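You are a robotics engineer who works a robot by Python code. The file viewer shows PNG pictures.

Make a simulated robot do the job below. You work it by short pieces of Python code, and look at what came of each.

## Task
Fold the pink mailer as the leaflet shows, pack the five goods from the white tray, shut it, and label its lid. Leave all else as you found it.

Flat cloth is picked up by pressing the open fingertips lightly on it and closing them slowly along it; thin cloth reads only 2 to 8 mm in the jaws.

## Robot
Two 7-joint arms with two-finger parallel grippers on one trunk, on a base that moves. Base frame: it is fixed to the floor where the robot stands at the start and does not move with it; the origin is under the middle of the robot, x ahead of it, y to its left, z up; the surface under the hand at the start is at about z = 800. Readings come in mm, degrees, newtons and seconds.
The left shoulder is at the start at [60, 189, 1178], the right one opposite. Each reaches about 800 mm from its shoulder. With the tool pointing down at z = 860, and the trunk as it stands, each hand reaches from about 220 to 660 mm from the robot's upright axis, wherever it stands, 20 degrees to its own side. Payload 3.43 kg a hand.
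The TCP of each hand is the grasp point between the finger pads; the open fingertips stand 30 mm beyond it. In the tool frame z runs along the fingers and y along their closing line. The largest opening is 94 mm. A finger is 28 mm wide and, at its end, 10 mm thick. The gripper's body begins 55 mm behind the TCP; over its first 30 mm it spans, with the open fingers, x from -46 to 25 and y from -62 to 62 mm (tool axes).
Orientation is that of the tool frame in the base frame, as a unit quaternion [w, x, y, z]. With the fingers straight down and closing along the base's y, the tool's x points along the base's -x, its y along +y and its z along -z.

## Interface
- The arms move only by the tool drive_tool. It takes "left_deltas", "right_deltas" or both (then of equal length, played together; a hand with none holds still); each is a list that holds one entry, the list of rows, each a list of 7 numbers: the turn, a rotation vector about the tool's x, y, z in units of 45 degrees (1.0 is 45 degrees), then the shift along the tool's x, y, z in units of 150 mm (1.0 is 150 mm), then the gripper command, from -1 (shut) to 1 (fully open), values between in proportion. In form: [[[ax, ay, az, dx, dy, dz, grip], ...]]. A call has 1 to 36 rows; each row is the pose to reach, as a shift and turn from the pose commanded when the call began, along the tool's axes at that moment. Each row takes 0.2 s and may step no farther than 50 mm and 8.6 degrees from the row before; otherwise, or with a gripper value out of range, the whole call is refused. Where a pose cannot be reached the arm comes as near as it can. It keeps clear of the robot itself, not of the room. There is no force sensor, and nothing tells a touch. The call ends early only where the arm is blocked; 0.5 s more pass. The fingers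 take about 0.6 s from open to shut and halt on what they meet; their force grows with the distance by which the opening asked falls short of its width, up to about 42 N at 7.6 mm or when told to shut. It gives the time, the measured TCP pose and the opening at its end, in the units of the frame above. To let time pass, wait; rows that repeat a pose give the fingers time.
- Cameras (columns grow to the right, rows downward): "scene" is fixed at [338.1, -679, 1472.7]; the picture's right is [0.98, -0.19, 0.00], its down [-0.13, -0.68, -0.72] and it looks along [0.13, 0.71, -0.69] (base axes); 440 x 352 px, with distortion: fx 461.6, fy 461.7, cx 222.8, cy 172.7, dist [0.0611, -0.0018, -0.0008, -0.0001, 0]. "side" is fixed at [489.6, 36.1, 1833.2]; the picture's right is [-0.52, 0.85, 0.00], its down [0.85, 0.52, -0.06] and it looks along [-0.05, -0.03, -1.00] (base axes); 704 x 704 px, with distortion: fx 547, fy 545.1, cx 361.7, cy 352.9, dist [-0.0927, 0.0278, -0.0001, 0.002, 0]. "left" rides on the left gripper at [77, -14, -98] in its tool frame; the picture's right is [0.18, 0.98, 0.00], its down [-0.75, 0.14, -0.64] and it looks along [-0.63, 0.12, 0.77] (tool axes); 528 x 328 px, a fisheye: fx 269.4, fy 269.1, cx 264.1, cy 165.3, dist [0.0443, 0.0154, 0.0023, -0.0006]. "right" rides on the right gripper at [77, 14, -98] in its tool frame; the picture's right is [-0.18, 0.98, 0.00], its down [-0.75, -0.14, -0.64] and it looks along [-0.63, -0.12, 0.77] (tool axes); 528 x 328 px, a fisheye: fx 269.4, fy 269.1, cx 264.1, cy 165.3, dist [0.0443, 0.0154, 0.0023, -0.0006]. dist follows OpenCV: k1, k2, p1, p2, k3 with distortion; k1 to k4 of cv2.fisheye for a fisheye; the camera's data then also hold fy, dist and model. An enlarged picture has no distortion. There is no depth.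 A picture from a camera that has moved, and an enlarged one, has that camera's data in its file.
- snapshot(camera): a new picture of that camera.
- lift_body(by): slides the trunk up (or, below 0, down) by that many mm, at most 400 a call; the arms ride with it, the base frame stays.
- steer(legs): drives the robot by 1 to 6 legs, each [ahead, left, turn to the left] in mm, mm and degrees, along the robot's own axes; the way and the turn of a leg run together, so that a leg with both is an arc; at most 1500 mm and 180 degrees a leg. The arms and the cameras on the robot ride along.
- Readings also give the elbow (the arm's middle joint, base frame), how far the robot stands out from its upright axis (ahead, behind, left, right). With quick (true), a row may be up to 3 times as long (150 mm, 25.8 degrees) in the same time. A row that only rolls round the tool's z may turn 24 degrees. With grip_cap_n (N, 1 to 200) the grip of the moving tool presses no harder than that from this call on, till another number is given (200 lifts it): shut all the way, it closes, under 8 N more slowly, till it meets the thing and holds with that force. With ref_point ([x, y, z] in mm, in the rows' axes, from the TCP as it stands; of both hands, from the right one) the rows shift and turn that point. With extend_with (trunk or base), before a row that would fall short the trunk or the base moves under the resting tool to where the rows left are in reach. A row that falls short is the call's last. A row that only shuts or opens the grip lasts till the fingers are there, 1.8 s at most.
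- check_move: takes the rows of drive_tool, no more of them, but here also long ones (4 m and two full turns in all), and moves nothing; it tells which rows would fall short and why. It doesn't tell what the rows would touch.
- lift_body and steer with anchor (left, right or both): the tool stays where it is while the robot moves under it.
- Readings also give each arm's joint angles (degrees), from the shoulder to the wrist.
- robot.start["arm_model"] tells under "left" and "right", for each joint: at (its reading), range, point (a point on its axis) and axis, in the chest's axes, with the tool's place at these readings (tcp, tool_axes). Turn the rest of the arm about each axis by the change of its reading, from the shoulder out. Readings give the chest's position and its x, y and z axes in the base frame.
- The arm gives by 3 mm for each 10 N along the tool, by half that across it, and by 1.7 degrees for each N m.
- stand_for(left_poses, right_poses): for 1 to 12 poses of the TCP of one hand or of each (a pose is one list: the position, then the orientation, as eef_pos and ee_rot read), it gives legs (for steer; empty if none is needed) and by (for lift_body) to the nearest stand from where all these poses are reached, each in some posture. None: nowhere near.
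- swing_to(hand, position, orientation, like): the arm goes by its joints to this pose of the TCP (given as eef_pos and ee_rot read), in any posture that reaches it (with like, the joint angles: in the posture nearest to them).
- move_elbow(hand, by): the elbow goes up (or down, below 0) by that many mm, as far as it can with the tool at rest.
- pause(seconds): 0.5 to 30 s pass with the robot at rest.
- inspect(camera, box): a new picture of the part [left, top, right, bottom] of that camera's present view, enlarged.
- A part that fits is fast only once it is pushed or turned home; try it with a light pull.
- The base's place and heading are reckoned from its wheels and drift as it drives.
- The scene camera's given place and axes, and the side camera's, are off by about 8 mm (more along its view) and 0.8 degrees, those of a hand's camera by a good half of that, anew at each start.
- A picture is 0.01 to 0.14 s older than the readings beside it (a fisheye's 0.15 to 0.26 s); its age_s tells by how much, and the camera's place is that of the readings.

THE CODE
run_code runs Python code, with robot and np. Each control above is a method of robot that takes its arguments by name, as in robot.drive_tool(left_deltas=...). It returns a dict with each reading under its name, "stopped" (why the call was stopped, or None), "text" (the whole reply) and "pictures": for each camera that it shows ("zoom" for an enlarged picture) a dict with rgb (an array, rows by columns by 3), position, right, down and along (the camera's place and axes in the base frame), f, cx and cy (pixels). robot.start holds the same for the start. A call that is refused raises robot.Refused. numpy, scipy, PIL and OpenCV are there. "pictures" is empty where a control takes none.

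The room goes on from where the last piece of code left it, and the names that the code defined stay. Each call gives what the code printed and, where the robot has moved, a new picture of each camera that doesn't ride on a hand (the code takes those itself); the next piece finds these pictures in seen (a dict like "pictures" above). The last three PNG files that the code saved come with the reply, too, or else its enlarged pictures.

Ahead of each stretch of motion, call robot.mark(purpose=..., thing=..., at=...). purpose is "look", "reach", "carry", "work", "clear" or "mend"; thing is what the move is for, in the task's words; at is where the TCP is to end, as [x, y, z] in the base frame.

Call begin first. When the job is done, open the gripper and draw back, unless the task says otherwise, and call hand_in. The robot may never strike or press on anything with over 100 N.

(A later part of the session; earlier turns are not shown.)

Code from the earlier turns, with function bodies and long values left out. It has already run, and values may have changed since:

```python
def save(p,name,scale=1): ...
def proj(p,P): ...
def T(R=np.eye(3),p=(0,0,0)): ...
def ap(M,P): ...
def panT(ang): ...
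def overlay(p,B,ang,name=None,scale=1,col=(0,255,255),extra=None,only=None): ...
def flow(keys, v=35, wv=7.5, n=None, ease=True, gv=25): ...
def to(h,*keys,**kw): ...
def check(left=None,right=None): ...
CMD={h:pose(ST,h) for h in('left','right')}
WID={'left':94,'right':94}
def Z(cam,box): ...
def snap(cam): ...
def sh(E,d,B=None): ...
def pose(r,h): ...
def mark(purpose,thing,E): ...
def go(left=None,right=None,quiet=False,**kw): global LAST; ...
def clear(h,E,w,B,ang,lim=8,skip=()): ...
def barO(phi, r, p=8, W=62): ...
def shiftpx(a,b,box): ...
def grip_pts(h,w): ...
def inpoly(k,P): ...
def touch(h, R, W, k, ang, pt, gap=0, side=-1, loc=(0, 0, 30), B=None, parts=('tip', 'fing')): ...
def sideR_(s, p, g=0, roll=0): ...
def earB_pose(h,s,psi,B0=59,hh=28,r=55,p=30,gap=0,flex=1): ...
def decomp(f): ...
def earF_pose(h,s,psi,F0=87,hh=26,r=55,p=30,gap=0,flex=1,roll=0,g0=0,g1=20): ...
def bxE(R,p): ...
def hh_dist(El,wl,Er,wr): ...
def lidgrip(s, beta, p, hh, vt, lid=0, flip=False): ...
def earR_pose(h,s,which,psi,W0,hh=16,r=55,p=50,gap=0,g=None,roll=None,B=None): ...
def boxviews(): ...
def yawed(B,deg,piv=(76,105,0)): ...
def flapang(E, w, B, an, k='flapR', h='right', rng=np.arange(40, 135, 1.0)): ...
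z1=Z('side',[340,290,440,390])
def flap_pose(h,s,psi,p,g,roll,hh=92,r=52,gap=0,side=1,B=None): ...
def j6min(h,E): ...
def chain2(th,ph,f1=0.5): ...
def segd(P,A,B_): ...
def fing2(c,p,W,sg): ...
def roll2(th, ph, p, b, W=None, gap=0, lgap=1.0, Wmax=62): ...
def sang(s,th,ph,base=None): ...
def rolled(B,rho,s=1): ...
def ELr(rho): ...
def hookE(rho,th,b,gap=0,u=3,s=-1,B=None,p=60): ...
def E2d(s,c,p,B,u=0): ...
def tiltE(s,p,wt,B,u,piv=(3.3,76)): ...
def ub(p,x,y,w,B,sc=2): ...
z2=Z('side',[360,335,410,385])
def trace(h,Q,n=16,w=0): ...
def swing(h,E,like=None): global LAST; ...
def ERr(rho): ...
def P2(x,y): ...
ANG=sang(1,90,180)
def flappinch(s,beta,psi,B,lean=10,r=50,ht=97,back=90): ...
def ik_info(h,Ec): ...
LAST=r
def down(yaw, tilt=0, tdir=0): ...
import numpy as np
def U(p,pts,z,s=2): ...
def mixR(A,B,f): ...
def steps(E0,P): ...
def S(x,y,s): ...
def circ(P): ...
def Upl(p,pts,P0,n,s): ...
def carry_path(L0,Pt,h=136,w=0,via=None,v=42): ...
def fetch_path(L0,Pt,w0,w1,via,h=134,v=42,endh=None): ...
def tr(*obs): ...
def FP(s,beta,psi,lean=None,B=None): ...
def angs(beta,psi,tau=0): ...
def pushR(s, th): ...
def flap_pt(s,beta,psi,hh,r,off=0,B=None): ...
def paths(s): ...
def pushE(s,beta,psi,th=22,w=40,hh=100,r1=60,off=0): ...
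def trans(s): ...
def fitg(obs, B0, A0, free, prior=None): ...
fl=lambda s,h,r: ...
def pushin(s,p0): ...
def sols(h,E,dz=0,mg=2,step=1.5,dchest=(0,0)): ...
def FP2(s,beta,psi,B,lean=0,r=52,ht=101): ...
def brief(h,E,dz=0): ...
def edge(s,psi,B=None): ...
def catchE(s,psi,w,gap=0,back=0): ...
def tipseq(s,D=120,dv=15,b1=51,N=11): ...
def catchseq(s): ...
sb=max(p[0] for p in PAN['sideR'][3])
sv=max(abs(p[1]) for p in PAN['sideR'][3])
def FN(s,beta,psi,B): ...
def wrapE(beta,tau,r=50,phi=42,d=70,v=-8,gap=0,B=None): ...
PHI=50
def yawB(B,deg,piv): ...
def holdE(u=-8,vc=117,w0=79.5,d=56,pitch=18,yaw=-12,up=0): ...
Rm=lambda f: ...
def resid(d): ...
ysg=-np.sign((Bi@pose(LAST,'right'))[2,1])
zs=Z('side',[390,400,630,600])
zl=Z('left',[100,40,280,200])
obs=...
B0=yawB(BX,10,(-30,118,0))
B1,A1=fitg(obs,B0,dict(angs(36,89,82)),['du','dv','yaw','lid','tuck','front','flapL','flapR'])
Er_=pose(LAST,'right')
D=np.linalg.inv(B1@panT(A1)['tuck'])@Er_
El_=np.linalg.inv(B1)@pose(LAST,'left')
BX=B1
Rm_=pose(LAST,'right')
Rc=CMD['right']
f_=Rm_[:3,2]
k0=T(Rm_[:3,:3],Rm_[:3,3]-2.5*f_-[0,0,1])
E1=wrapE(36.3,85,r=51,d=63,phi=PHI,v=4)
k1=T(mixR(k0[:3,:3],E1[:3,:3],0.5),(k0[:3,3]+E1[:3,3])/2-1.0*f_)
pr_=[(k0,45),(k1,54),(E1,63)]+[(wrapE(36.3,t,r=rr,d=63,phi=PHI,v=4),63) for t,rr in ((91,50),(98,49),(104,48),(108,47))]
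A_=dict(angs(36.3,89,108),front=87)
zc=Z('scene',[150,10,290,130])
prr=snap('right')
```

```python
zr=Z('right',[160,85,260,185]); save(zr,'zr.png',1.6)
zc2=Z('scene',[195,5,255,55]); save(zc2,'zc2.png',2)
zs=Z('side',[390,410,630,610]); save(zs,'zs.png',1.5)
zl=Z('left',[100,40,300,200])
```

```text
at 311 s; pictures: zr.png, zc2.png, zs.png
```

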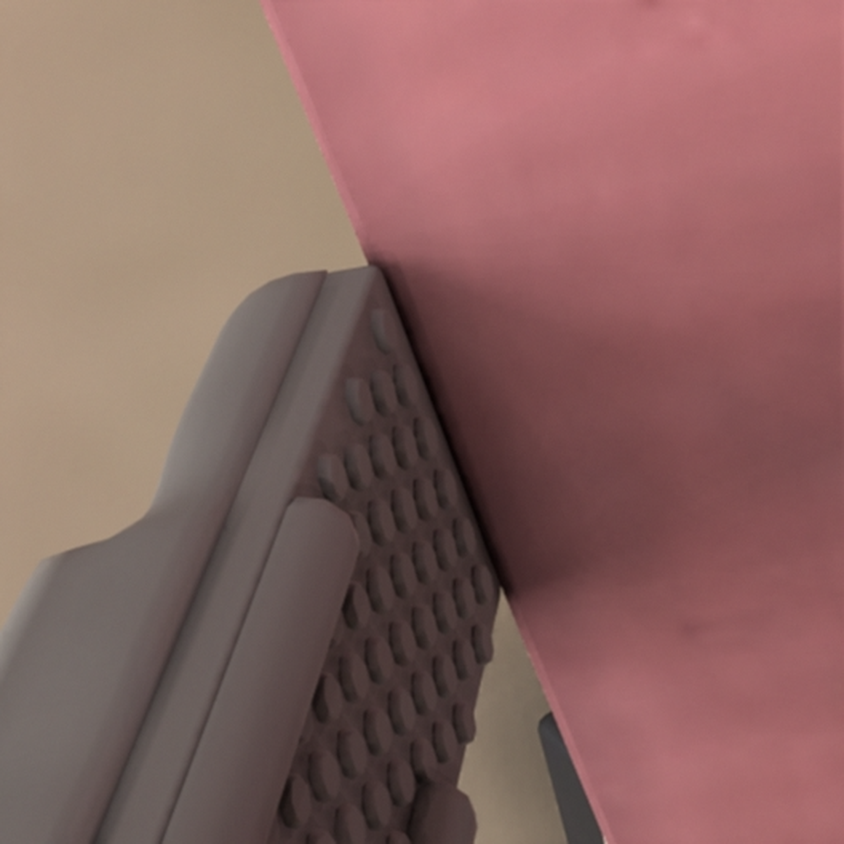

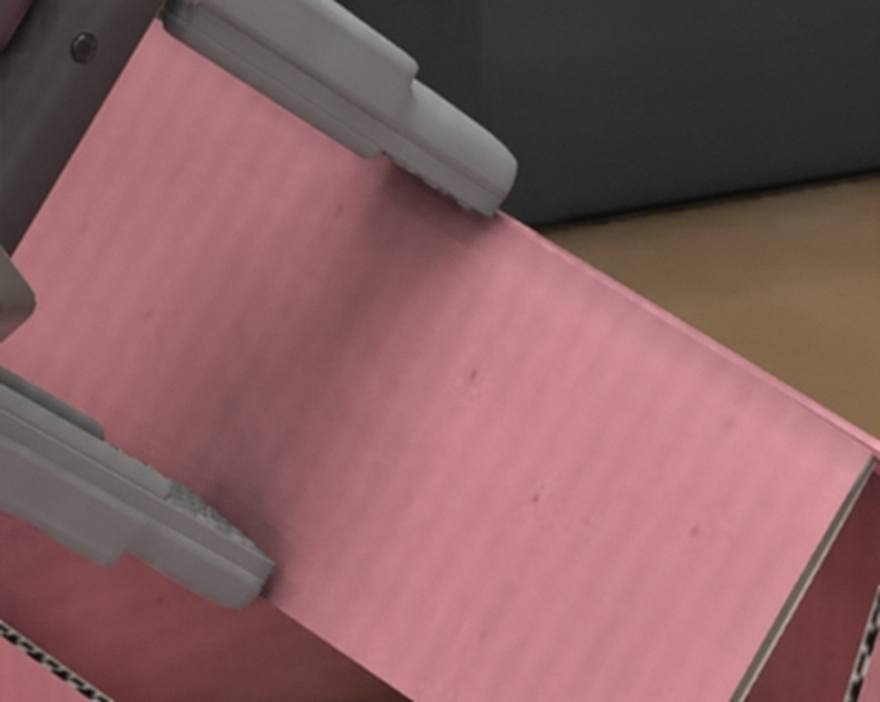

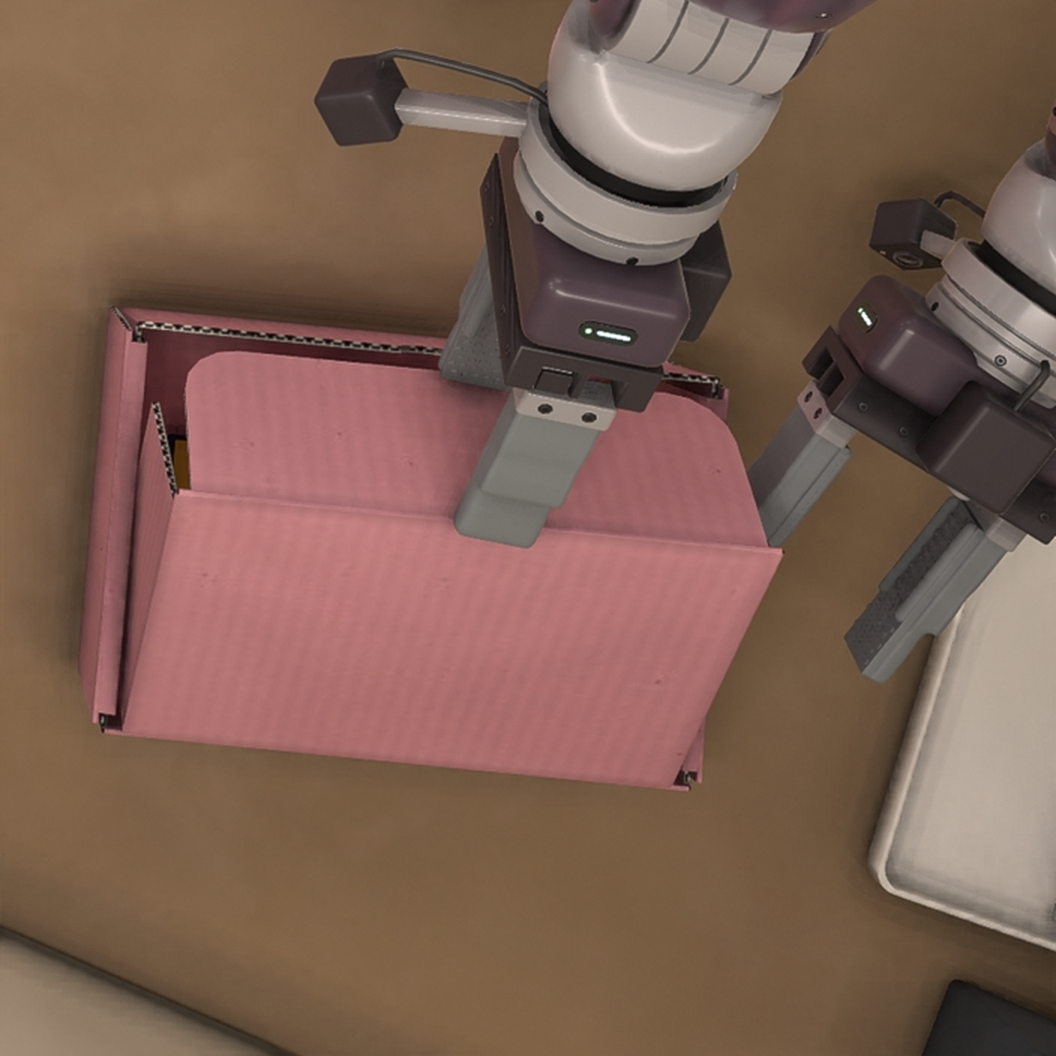

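```python
obs=[(zc,2,'flapR',fl(-1,118.7,68),(613,347)),(zc,2,'flapR',fl(-1,142.6,0),(662,176)),(zc,2,'front',(-152.84,-117.4,0),(572,430)),(zc,2,'sideR',(sb,-sv,0),(875,303)),(zc,2,'sideR',(-sb,-sv,0),(581,430)),(zc,2,'floor',(-76.2,-120,0),(577,588)),(zc,2,'floor',(76.2,-120,0),(857,463)),
(zc,2,'tuck',(351.2,-104.9,0),(590,270)),(zc,2,'tuck',(301.9,-104.9,0),(649,161)),
(zs,1.5,'lid',(301.9,109.8,0),(782,551)),(zs,1.5,'lid',(301.9,-109.8,0),(177,491)),(zs,1.5,'sideL',(sb,sv,0),(701,780)),(zs,1.5,'sideR',(sb,-sv,0),(95,721)),(zs,1.5,'front',(-152.84,-117.4,0),(140,326)),(zs,1.5,'front',(-152.84,117.4,0),(718,382)),(zs,1.5,'flapR',fl(-1,118.7,68),(157,405)),(zs,1.5,'tuck',(372.6,-83,0),(232,352)),
(zs,1.5,'back',(152.84,-117.4,0),(105,731)),(zs,1.5,'back',(152.84,117.4,0),(689,789))]
B0=yawB(BX,6,(-10,118,0))
def fitB(obs,B0,A0,free=('du','dv','yaw','lid','tuck','front','flapR','back')):
    B1,A1=fitg(obs,B0,A0,list(free))
    print({k:round(float(A1[k]),1) for k in ('lid','tuck','front','flapR','back')},'beta',round(180-A1['lid']-A1['back'],1),np.round(B1[:3,3],1),round(np.degrees(np.arctan2(B1[1,0],B1[0,0])),1))
    return B1,A1
B1,A1=fitB(obs,B0,dict(angs(41,89,90)))
overlay(zs,B1,A1,'zs.png',1.5,only=['lid','tuck','flapR','spineR','spineL','front','back'])
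overlay(zl,B1,A1,'zl.png',1.7,only=['flapL','sideL','front','spineL'])
Er_=pose(LAST,'right'); D=np.linalg.inv(B1@panT(A1)['tuck'])@Er_
print('lower Pp',np.round(ap(D,(0,ysg*31.5,30))-[301.9,0,0],1),'upper pad edge',np.round(ap(D,(0,-ysg*31.5,30))-[301.9,0,0],1))
El_=np.linalg.inv(B1)@pose(LAST,'left'); print('left tip',[np.round(ap(El_,(14,y,30)),1) for y in (-27.6,-37.6)], np.round(El_[:3,2],2))
```

```text
{'du': np.float64(-0.8), 'dv': np.float64(-2.0), 'yaw': np.float64(-0.5), 'lid': np.float64(5.9), 'tuck': np.float64(0.8), 'front': np.float64(0.3), 'flapR': np.float64(0.5), 'back': np.float64(-3.8)}
[[-0.5, 1.4], [2.2, -2.5], [-0.7, -0.1], [-0.1, -1.1], [-0.8, -0.5], [-0.4, 1.1], [-1.7, -0.6], [-2.5, 3.0], [0.6, -0.8], [-0.4, -0.6], [-0.2, 0.4], [-1.7, 0.4], [0.7, 1.0], [-1.1, 0.4], [-0.3, -0.0], [0.1, -0.8], [1.8, 0.5], [-1.1, 0.6], [-0.2, -0.2]]
{'lid': 54.9, 'tuck': 90.8, 'front': 87.4, 'flapR': 89.5, 'back': 86.2} beta 38.9 [575.3 337.2 801.5] 25.7
lower Pp [60.7  8.9 -1.6] upper pad edge [-2.2  5.4 -0. ]
left tip [array([ -8.4, 127.1,  77.4]), array([-12.7, 118. ,  77.5])] [ 0.86 -0.41 -0.3 ]
at 311 s; pictures: zs.png, zl.png
```

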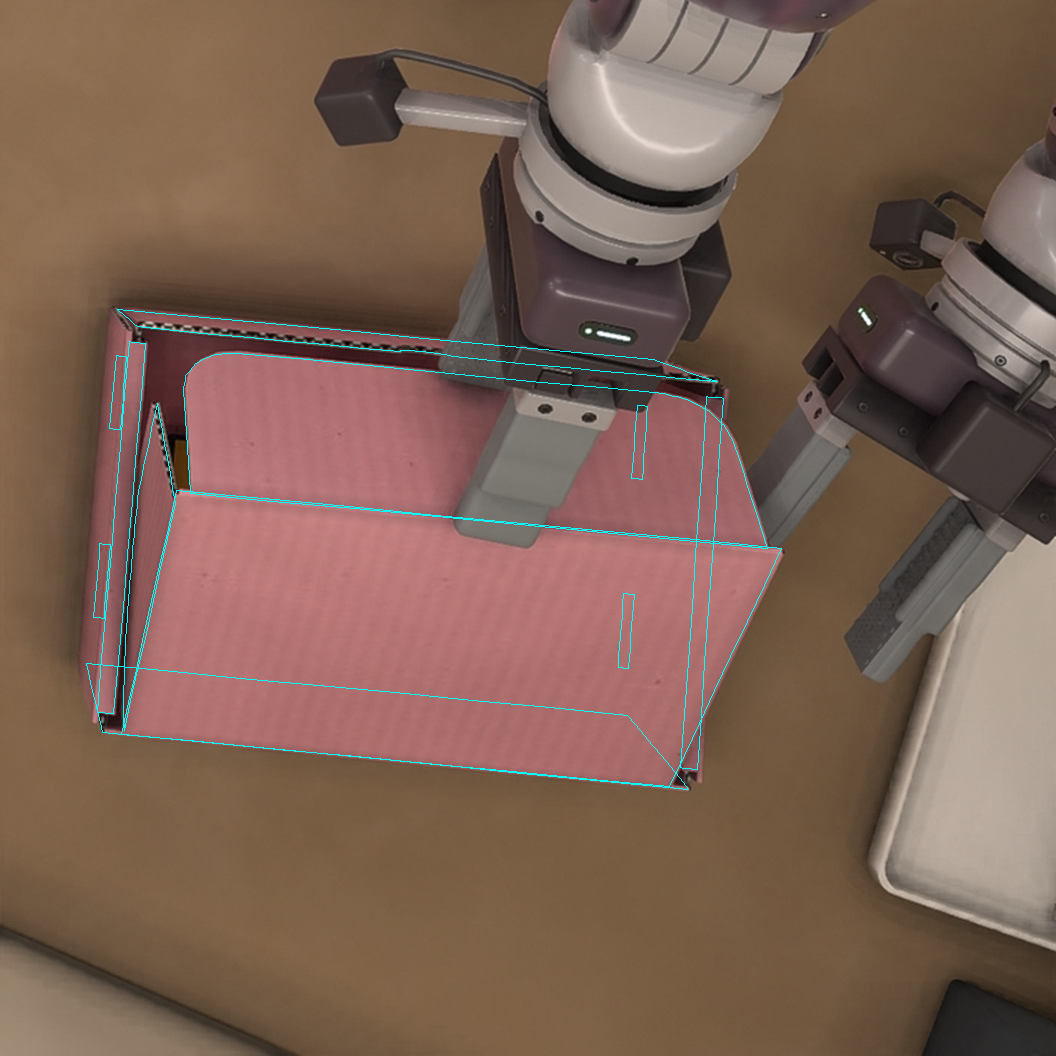

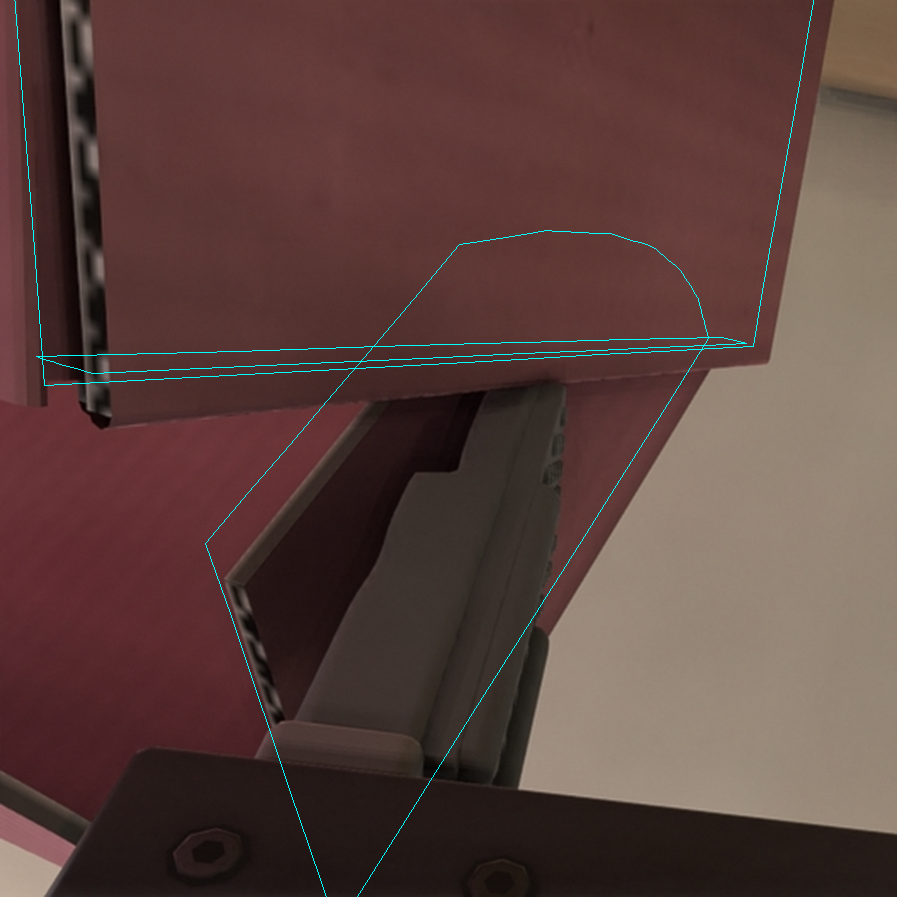

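```python
BX=B1; Bi=np.linalg.inv(BX); ANG.update(A1)
def Bh(du): return BX@T(np.eye(3),(du,0,0))
Rc=CMD['right']
seq=[(39.3,85,57,68,0,7,5),(40,77,51,74,0,8,4),(41,68,46,78,0,10,3),(42,60,43,78,2,14,2),(43,56,42,78,9,28,2),(44,55,43,78,11,48,2),(44,56,44,78,9,62,2),(44,57,45,78,7,66,2)]
pr_=[]
for i,(b,t,rr,d,g,v,du) in enumerate(seq):
    E=wrapE(b,t,r=rr,d=d,phi=PHI,v=v,gap=g,B=Bh(du))
    if i<2: E=T(mixR(Rc[:3,:3],E[:3,:3],(i+1)/3),E[:3,3])
    pr_.append((E,d))
print(steps(Rc,pr_))
El=pose(LAST,'left')
print([hh_dist(El,55,E,d) for E,d in pr_[-1:]],[hh_dist(El,55,wrapE(b,t,r=45,d=d,phi=PHI,v=66),d) for b,t,d in ((44,105,78),(34,108,45),(20,104,45))])
print(brief('right',pr_[-1][0]),brief('right',wrapE(20,104,r=45,d=45,phi=PHI,v=66)))
check(None,pr_+[(wrapE(b,t,r=45,d=d,phi=PHI,v=66),d) for b,t,d in ((44,80,78),(44,105,78),(34,108,45),(20,104,45))])
```

```text
[(14.0, 1.8), (15.0, 1.8), (15.0, 1.8), (14.0, 0.0), (19.0, 0.0), (21.0, 0.0), (14.0, 0.0), (5.0, 0.0)]
[(np.float64(69.9), 'rail', 'tip+')] [(np.float64(53.0), 'fing-', 'tip+'), (np.float64(50.4), 'fing-', 'tip+'), (np.float64(43.3), 'fing-', 'tip-')]
p21[20 -37 -96]>p46[52 -15 -130] p9[16 -48 -90]>p34[30 -24 -107]
12 rows: every row is in reach
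at 311 s; pictures: scene, side
```

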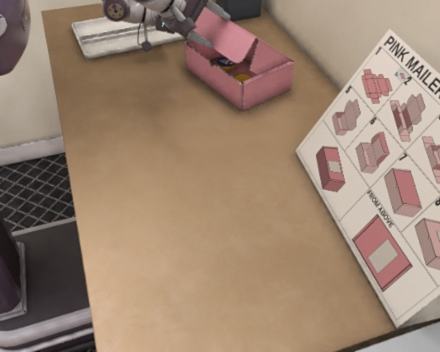

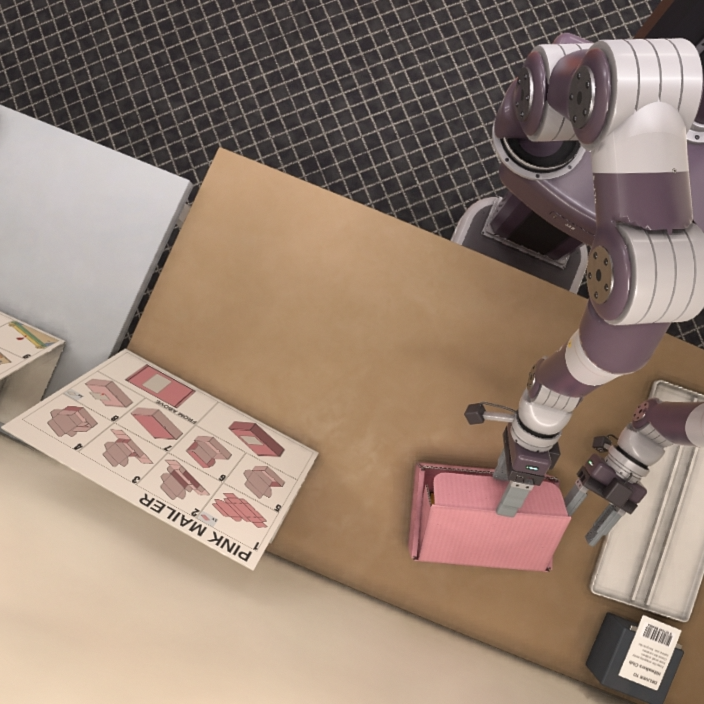

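```python
seq=[(39.3,85,57,68,0,7,5),(40,77,51,74,0,8,4),(41,68,46,78,0,10,3),(42,60,43,78,2,14,2),(43,56,42,78,9,30,2),(44,55,43,78,11,52,2),(44,56,44,78,9,67,2),(44,57,45,78,7,72,2)]
pr_=[]
for i,(b,t,rr,d,g,v,du) in enumerate(seq):
    E=wrapE(b,t,r=rr,d=d,phi=PHI,v=v,gap=g,B=Bh(du))
    if i<2: E=T(mixR(Rc[:3,:3],E[:3,:3],(i+1)/3),E[:3,3])
    pr_.append((E,d))
mark('mend','tuck flap of the pink mailer',pr_[-1][0])
r=go(None,pr_)
zc=Z('scene',[160,0,300,120]); save(zc,'zc.png',2)
zs=Z('side',[390,410,630,610]); save(zs,'zs.png',1.5)
prr=snap('right'); save(prr,'r.png',2)
```

```text
left box [-18.6 162.8  99.1] err [-0.6  0.8  2.5] rot [-0.9 -0.5  0.1] w 55.5 q [ -1  45  76  58  -8 -71   1]
right box [-74.5  71.  234.7] err [-0.5 -1.   1.7] rot [-0.2  0.2 -0.1] w 78.2 q [ -34   22   45   92   28  -30 -103]
t 312.8 chest z 1226.7 stopped None
at 313 s; pictures: scene, side, zc.png, zs.png, r.png
```

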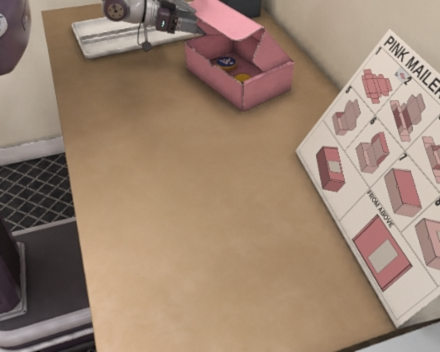

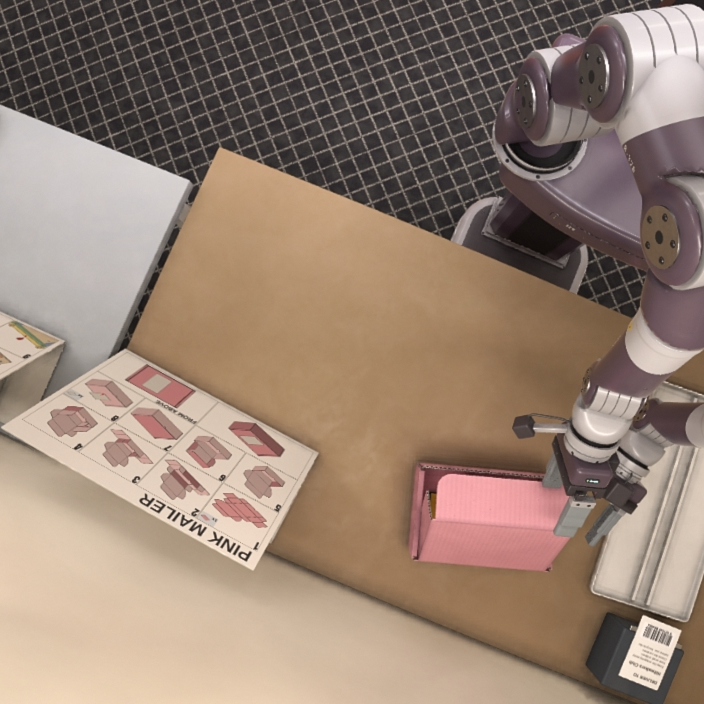

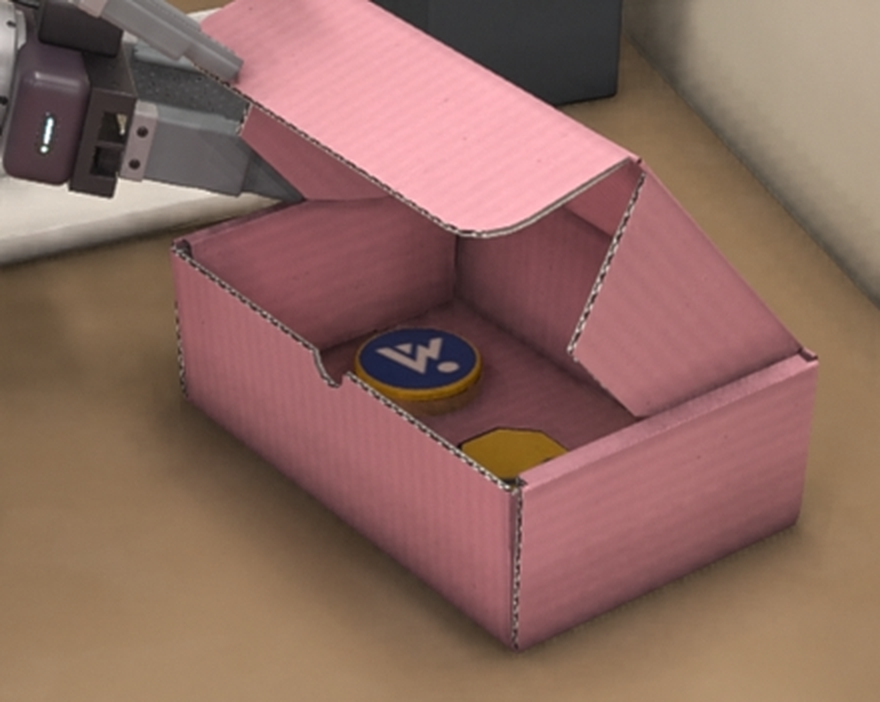

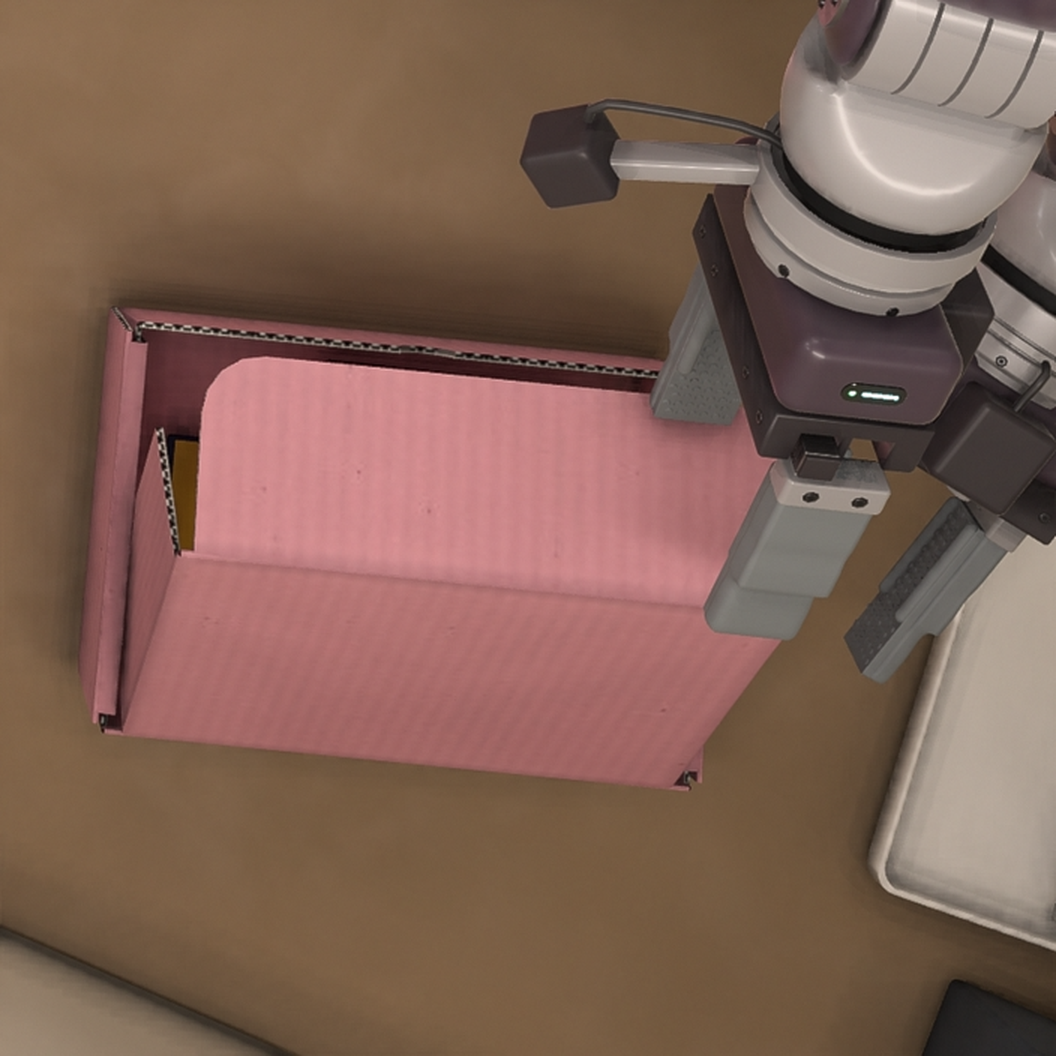

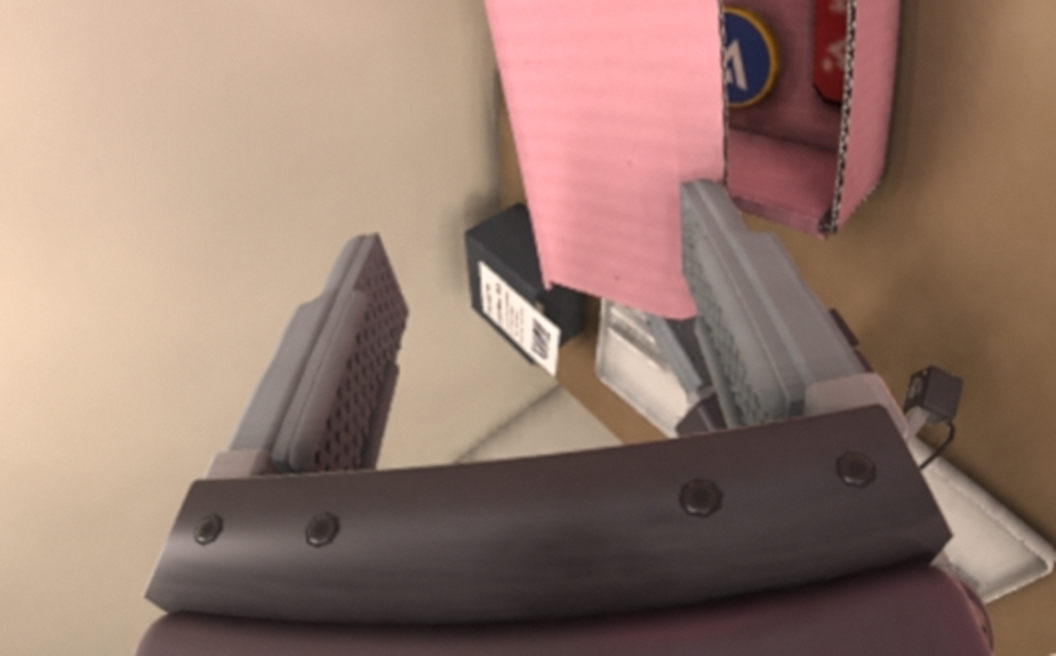

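```python
obs=[(zc,2,'flapR',fl(-1,118.7,68),(573,352)),(zc,2,'flapR',fl(-1,142.6,0),(641,176)),(zc,2,'front',(-152.84,-117.4,0),(512,489)),(zc,2,'front',(-152.84,117.4,0),(175,249)),(zc,2,'sideR',(sb,-sv,0),(816,360)),(zc,2,'floor',(-76.2,-120,0),(517,647)),(zc,2,'floor',(76.2,-120,0),(797,521)),
(zc,2,'tuck',(351.2,-104.9,0),(528,222)),(zc,2,'tuck',(301.9,-104.9,0),(629,159)),
(zs,1.5,'lid',(301.9,-109.8,0),(182,552)),(zs,1.5,'sideL',(sb,sv,0),(701,780)),(zs,1.5,'sideR',(sb,-sv,0),(95,721)),(zs,1.5,'front',(-152.84,-117.4,0),(140,326)),(zs,1.5,'flapR',fl(-1,118.7,68),(160,431)),(zs,1.5,'tuck',(372.6,-83,0),(255,357)),
(zs,1.5,'back',(152.84,-117.4,0),(105,731)),(zs,1.5,'back',(152.84,117.4,0),(689,789)),(prr,2,'lid',(301.9,109.8,0),(548,289))]
B1,A1=fitB(obs,BX,dict(angs(48,89,62),back=86.2,lid=46))
overlay(prr,B1,A1,'r.png',2,only=['lid','front','tuck'])
Er_=pose(LAST,'right'); D=np.linalg.inv(B1@panT(A1)['tuck'])@Er_
print('lower Pp',np.round(ap(D,(0,ysg*39,30))-[301.9,0,0],1),'Pb',np.round(ap(D,(0,ysg*49,30))-[301.9,0,0],1))
Ht=ap(panT(A1)['tuck'],(301.9,0,0)); Hl=ap(panT(A1)['lid'],(152.84,0,0)); print('ridge',np.round(Ht,1),'lid hinge',np.round(Hl,1))
```

```text
{'du': np.float64(-0.2), 'dv': np.float64(0.3), 'yaw': np.float64(0.1), 'lid': np.float64(-0.3), 'tuck': np.float64(-1.6), 'front': np.float64(0.1), 'flapR': np.float64(-0.8), 'back': np.float64(-0.3)}
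[[-1.6, 1.2], [1.6, -1.6], [-0.2, -0.5], [-1.3, -0.8], [-0.1, -0.6], [-0.1, 1.0], [-1.3, -0.5], [-0.3, 0.4], [0.2, -0.2], [-0.9, 0.1], [-1.3, -0.0], [1.1, 0.9], [-0.8, 0.5], [-0.2, -1.3], [3.4, -0.4], [-0.7, 0.9], [0.2, -0.2], [-0.8, -4.1]]
{'lid': 45.7, 'tuck': 60.4, 'front': 87.5, 'flapR': 88.2, 'back': 85.9} beta 48.4 [574.9 337.3 801.5] 25.7
lower Pp [ 58.3  70.6 -10.1] Pb [66.2 70.5 -3.9]
ridge [-17.3   0.  187.9] lid hinge [81.7  0.  76.5]
at 313 s; pictures: r.png
```

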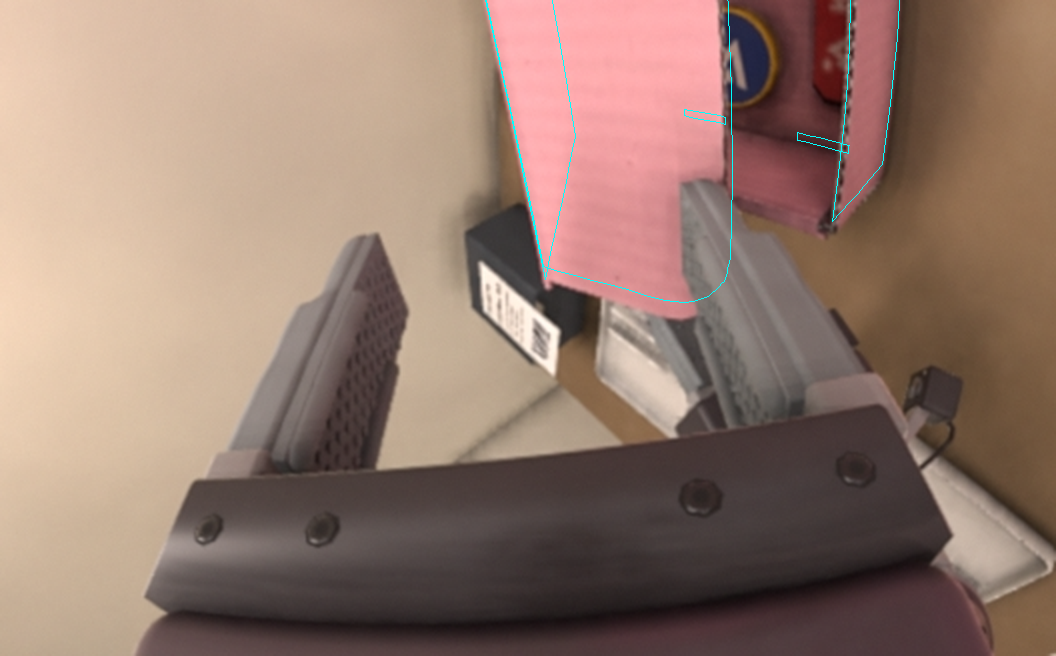

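```python
BX=B1; Bi=np.linalg.inv(BX); ANG.update(A1); HU=5.5
def angs2(beta,tau): return dict(ANG,lid=180-beta-ANG['back'],tuck=tau,flapL=89,flapR=89)
seq=[(48.4,60,51,5),(48.4,62,45,1),(48.2,72,44,0),(48,83,44,0),(47.7,94,44,0),(47.4,104,44,0),(47,110,44,0)]
pr_=[(wrapE(b,t,r=rr,d=78,phi=PHI,v=71,gap=g,B=Bh(HU)),78) for b,t,rr,g in seq]
print(steps(CMD['right'],pr_))
mark('work','tuck flap of the pink mailer',pr_[-1][0])
r=go(None,pr_)
A_=angs2(47,110)
zc=Z('scene',[160,0,300,120]); overlay(zc,BX,A_,'zc.png',2,only=['front','sideR','spineR','lid','flapR','tuck'])
prr=snap('right'); overlay(prr,BX,A_,'r.png',2,only=['lid','front','tuck'])
```

```text
[(9.0, 0.1), (8.0, 0.0), (11.0, 0.0), (11.0, 0.0), (11.0, 0.0), (8.0, 0.0), (5.0, 0.0)]
left box [-18.3 162.5  99.1] err [-0.7  0.8  2.5] rot [-0.8 -0.5  0.3] w 55.5 q [ -1  45  75  58  -8 -71   1]
right box [-41.1  70.6 198.4] err [-2.2 -0.4  2.2] rot [-0.   0.4 -0.2] w 78.1 q [ -33   32   43   82   26  -28 -103]
t 314.7 chest z 1226.7 stopped None
at 315 s; pictures: scene, side, zc.png, r.png
```

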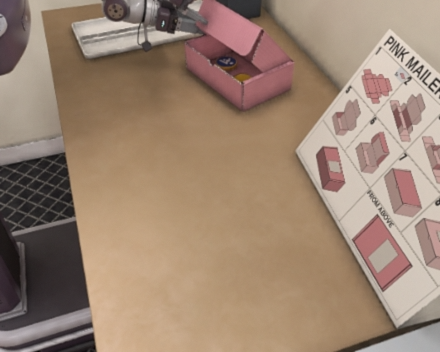

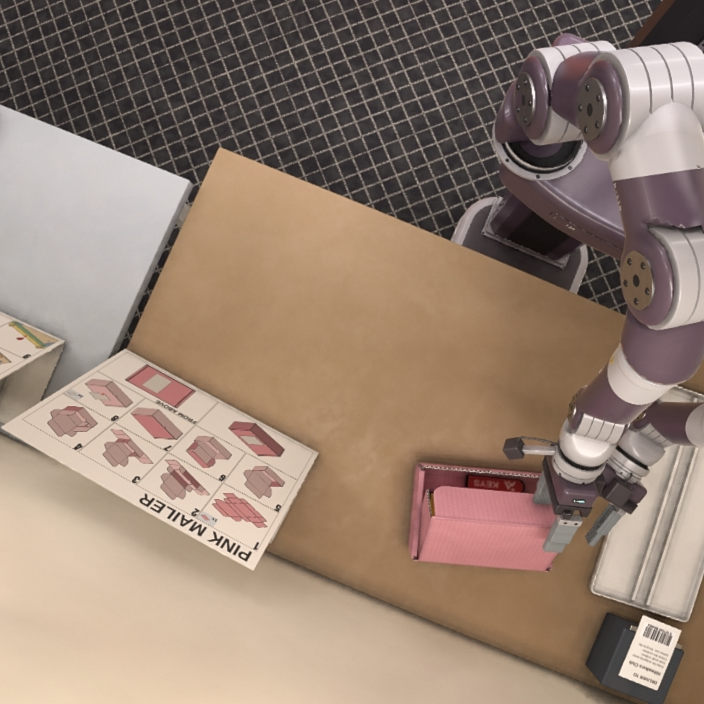

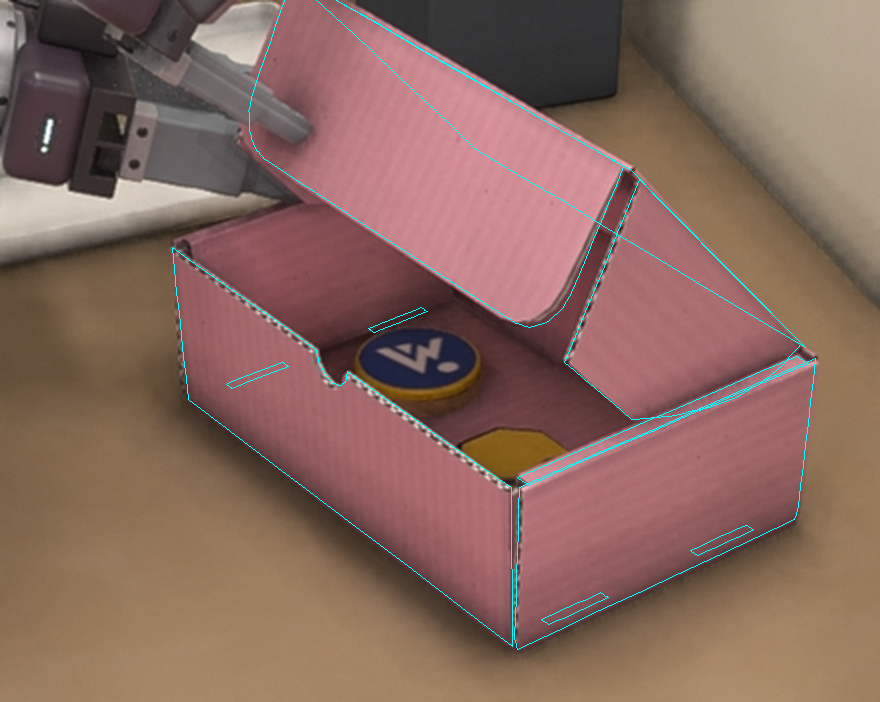

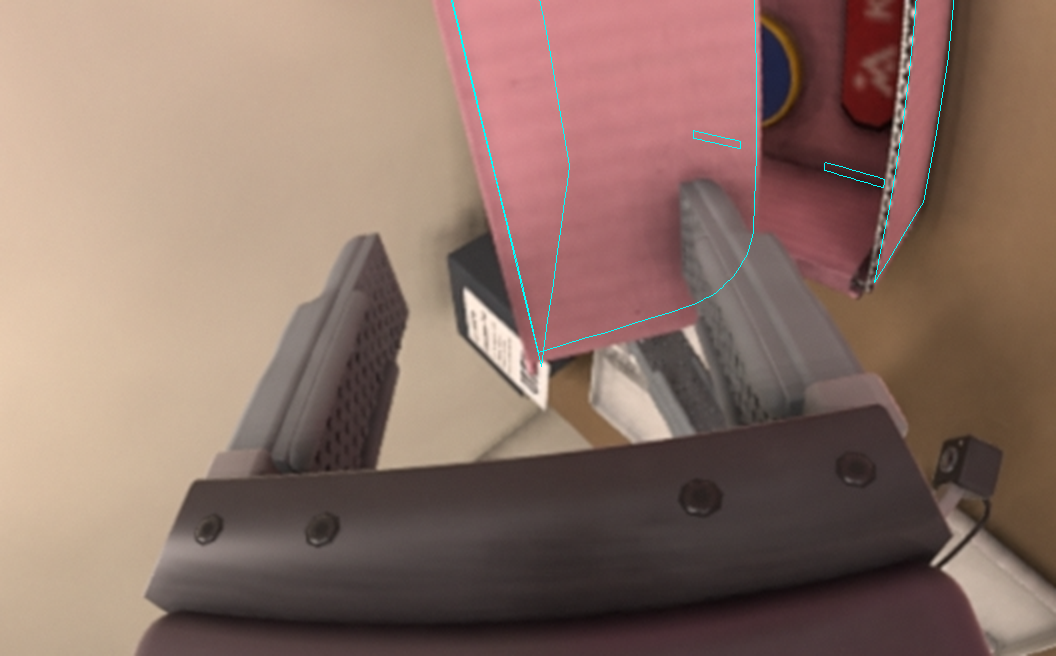

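```python
import inspect as _i
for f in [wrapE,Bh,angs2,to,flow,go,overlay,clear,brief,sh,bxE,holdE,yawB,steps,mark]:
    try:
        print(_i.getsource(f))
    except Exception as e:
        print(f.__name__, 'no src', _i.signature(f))
print(ANG); print(BX); print(WID)
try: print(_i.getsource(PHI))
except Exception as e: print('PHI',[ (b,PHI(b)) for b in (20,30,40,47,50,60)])
```

```text
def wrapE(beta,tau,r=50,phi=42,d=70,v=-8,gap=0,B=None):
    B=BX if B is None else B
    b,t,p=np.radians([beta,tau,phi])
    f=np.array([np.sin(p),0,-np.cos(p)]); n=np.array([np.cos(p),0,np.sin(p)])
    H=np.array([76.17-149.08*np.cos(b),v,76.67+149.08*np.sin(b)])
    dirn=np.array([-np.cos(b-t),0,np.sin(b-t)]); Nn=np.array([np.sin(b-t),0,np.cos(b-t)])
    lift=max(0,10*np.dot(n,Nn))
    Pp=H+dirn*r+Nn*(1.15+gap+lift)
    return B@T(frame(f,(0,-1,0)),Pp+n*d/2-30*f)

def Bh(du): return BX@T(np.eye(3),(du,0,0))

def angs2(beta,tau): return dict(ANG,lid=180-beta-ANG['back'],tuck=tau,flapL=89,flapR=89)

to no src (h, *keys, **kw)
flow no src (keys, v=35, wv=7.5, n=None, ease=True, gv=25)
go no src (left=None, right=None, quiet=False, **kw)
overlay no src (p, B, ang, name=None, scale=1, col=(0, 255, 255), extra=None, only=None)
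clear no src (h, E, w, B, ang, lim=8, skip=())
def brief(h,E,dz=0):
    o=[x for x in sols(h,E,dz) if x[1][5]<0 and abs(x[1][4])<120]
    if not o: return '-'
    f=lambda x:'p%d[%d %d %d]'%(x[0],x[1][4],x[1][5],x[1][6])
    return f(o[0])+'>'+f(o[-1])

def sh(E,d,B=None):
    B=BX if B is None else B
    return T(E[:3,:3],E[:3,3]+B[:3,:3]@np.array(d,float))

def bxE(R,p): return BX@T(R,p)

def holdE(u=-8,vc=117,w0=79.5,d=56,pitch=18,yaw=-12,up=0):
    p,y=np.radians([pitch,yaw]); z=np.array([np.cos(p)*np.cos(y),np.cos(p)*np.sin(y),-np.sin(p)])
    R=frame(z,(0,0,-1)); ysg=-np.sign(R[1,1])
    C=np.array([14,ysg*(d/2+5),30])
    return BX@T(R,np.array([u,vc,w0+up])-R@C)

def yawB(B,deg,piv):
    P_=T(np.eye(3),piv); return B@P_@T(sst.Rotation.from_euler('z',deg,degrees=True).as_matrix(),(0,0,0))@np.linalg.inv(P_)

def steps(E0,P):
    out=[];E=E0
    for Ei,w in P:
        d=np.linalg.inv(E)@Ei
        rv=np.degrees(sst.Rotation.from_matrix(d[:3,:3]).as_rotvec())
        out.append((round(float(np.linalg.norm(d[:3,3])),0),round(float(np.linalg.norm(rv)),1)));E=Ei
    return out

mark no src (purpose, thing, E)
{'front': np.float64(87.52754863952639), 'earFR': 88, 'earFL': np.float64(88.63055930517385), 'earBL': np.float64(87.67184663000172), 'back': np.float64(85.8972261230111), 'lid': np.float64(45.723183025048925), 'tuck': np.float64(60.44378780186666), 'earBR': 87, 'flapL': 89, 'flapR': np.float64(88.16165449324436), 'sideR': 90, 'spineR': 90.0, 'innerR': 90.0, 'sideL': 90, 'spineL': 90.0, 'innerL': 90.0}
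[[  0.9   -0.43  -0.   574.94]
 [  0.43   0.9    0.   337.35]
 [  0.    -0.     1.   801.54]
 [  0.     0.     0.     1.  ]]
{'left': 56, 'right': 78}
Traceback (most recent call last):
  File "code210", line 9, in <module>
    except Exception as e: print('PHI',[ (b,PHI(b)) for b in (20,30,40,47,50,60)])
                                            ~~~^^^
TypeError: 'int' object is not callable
at 315 s; pictures: none, as the robot has not moved
```

```python
HU=5.5
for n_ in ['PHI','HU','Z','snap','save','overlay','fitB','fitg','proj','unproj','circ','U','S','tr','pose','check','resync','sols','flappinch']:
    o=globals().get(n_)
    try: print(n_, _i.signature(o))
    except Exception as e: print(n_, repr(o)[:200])
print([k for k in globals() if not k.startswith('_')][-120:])
E=CMD['right']; print(np.linalg.inv(BX)@E)
print(np.linalg.inv(BX)@pose(LAST,'right'))
for ph in (35,40,42,45,50,55,60):
    print(ph, np.round((np.linalg.inv(wrapE(47,110,r=44,d=78,phi=ph,v=71,B=Bh(HU)))@E)[:3,3],1))
```

```text
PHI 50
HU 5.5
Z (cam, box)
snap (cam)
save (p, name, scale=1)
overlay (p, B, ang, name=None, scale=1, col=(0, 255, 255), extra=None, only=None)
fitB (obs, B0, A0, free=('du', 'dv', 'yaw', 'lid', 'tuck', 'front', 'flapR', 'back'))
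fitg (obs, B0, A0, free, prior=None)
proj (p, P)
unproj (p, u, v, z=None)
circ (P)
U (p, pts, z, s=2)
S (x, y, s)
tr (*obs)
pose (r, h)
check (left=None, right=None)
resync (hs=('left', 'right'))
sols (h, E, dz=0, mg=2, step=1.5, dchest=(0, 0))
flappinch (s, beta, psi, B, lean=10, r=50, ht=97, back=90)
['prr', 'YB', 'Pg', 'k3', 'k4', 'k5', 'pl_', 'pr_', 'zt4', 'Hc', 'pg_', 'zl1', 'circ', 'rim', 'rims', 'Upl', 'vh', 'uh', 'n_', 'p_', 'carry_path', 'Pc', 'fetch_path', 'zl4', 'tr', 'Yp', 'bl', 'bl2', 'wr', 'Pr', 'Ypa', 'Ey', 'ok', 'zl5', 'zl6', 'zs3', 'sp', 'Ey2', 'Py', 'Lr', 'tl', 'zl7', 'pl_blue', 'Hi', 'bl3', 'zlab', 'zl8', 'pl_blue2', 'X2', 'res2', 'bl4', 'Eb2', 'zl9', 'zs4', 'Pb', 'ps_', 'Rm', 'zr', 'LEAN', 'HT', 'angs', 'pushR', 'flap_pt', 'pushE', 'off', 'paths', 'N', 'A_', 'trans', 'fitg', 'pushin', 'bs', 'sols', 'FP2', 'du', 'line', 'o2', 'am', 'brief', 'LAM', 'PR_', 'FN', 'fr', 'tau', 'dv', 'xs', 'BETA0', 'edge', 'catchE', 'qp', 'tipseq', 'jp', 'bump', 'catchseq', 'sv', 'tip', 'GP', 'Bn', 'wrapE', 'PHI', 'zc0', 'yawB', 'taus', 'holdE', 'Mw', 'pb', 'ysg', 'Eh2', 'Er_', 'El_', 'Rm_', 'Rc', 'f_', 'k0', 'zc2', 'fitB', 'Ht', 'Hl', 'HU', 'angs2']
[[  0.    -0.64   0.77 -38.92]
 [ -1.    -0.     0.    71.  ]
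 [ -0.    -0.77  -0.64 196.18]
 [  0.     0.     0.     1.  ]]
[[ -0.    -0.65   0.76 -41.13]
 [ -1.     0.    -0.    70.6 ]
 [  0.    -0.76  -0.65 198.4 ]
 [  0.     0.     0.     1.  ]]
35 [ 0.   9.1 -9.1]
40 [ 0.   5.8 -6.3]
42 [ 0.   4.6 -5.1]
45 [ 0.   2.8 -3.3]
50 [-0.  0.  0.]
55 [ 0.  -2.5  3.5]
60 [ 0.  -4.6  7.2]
at 315 s; pictures: none, as the robot has not moved
```

```python
zs=Z('scene',[240,20,400,160]) if False else None
ps=snap('scene'); pd=snap('side'); pr=snap('right')
c=ap(BX,(0,0,130)) if False else (BX@np.array([0,0,130,1]))[:3]
print(proj(ps,c), proj(pd,c))
x,y=proj(ps,c).ravel()[:2]
z1=Z('scene',[int(x-70),int(y-60),int(x+70),int(y+60)])
x,y=proj(pd,c).ravel()[:2]
z2=Z('side',[int(x-110),int(y-110),int(x+110),int(y+110)])
save(z1,'a.png'); save(z2,'b.png'); save(pr,'c.png',2)
```

```text
[[237.86  31.47]] [[493.62 526.83]]
Traceback (most recent call last):
  File "code212", line 6, in <module>
    z1=Z('scene',[int(x-70),int(y-60),int(x+70),int(y+60)])
  File "code2", line 29, in zoom
    return robot.inspect(camera=cam,box=[int(b) for b in box])['pictures']['zoom']
           ~~~~~~~~~~~~~^^^^^^^^^^^^^^^^^^^^^^^^^^^^^^^^^^^^^^
Refused: -28 is not a number from 0 to 352
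at 315 s; pictures: none, as the robot has not moved
```

```python
z1=Z('scene',[165,0,315,120])
z2=Z('side',[385,415,605,635])
save(z1,'a.png'); save(z2,'b.png'); save(pr,'c.png',2)
```

```text
at 315 s; pictures: a.png, b.png, c.png
```

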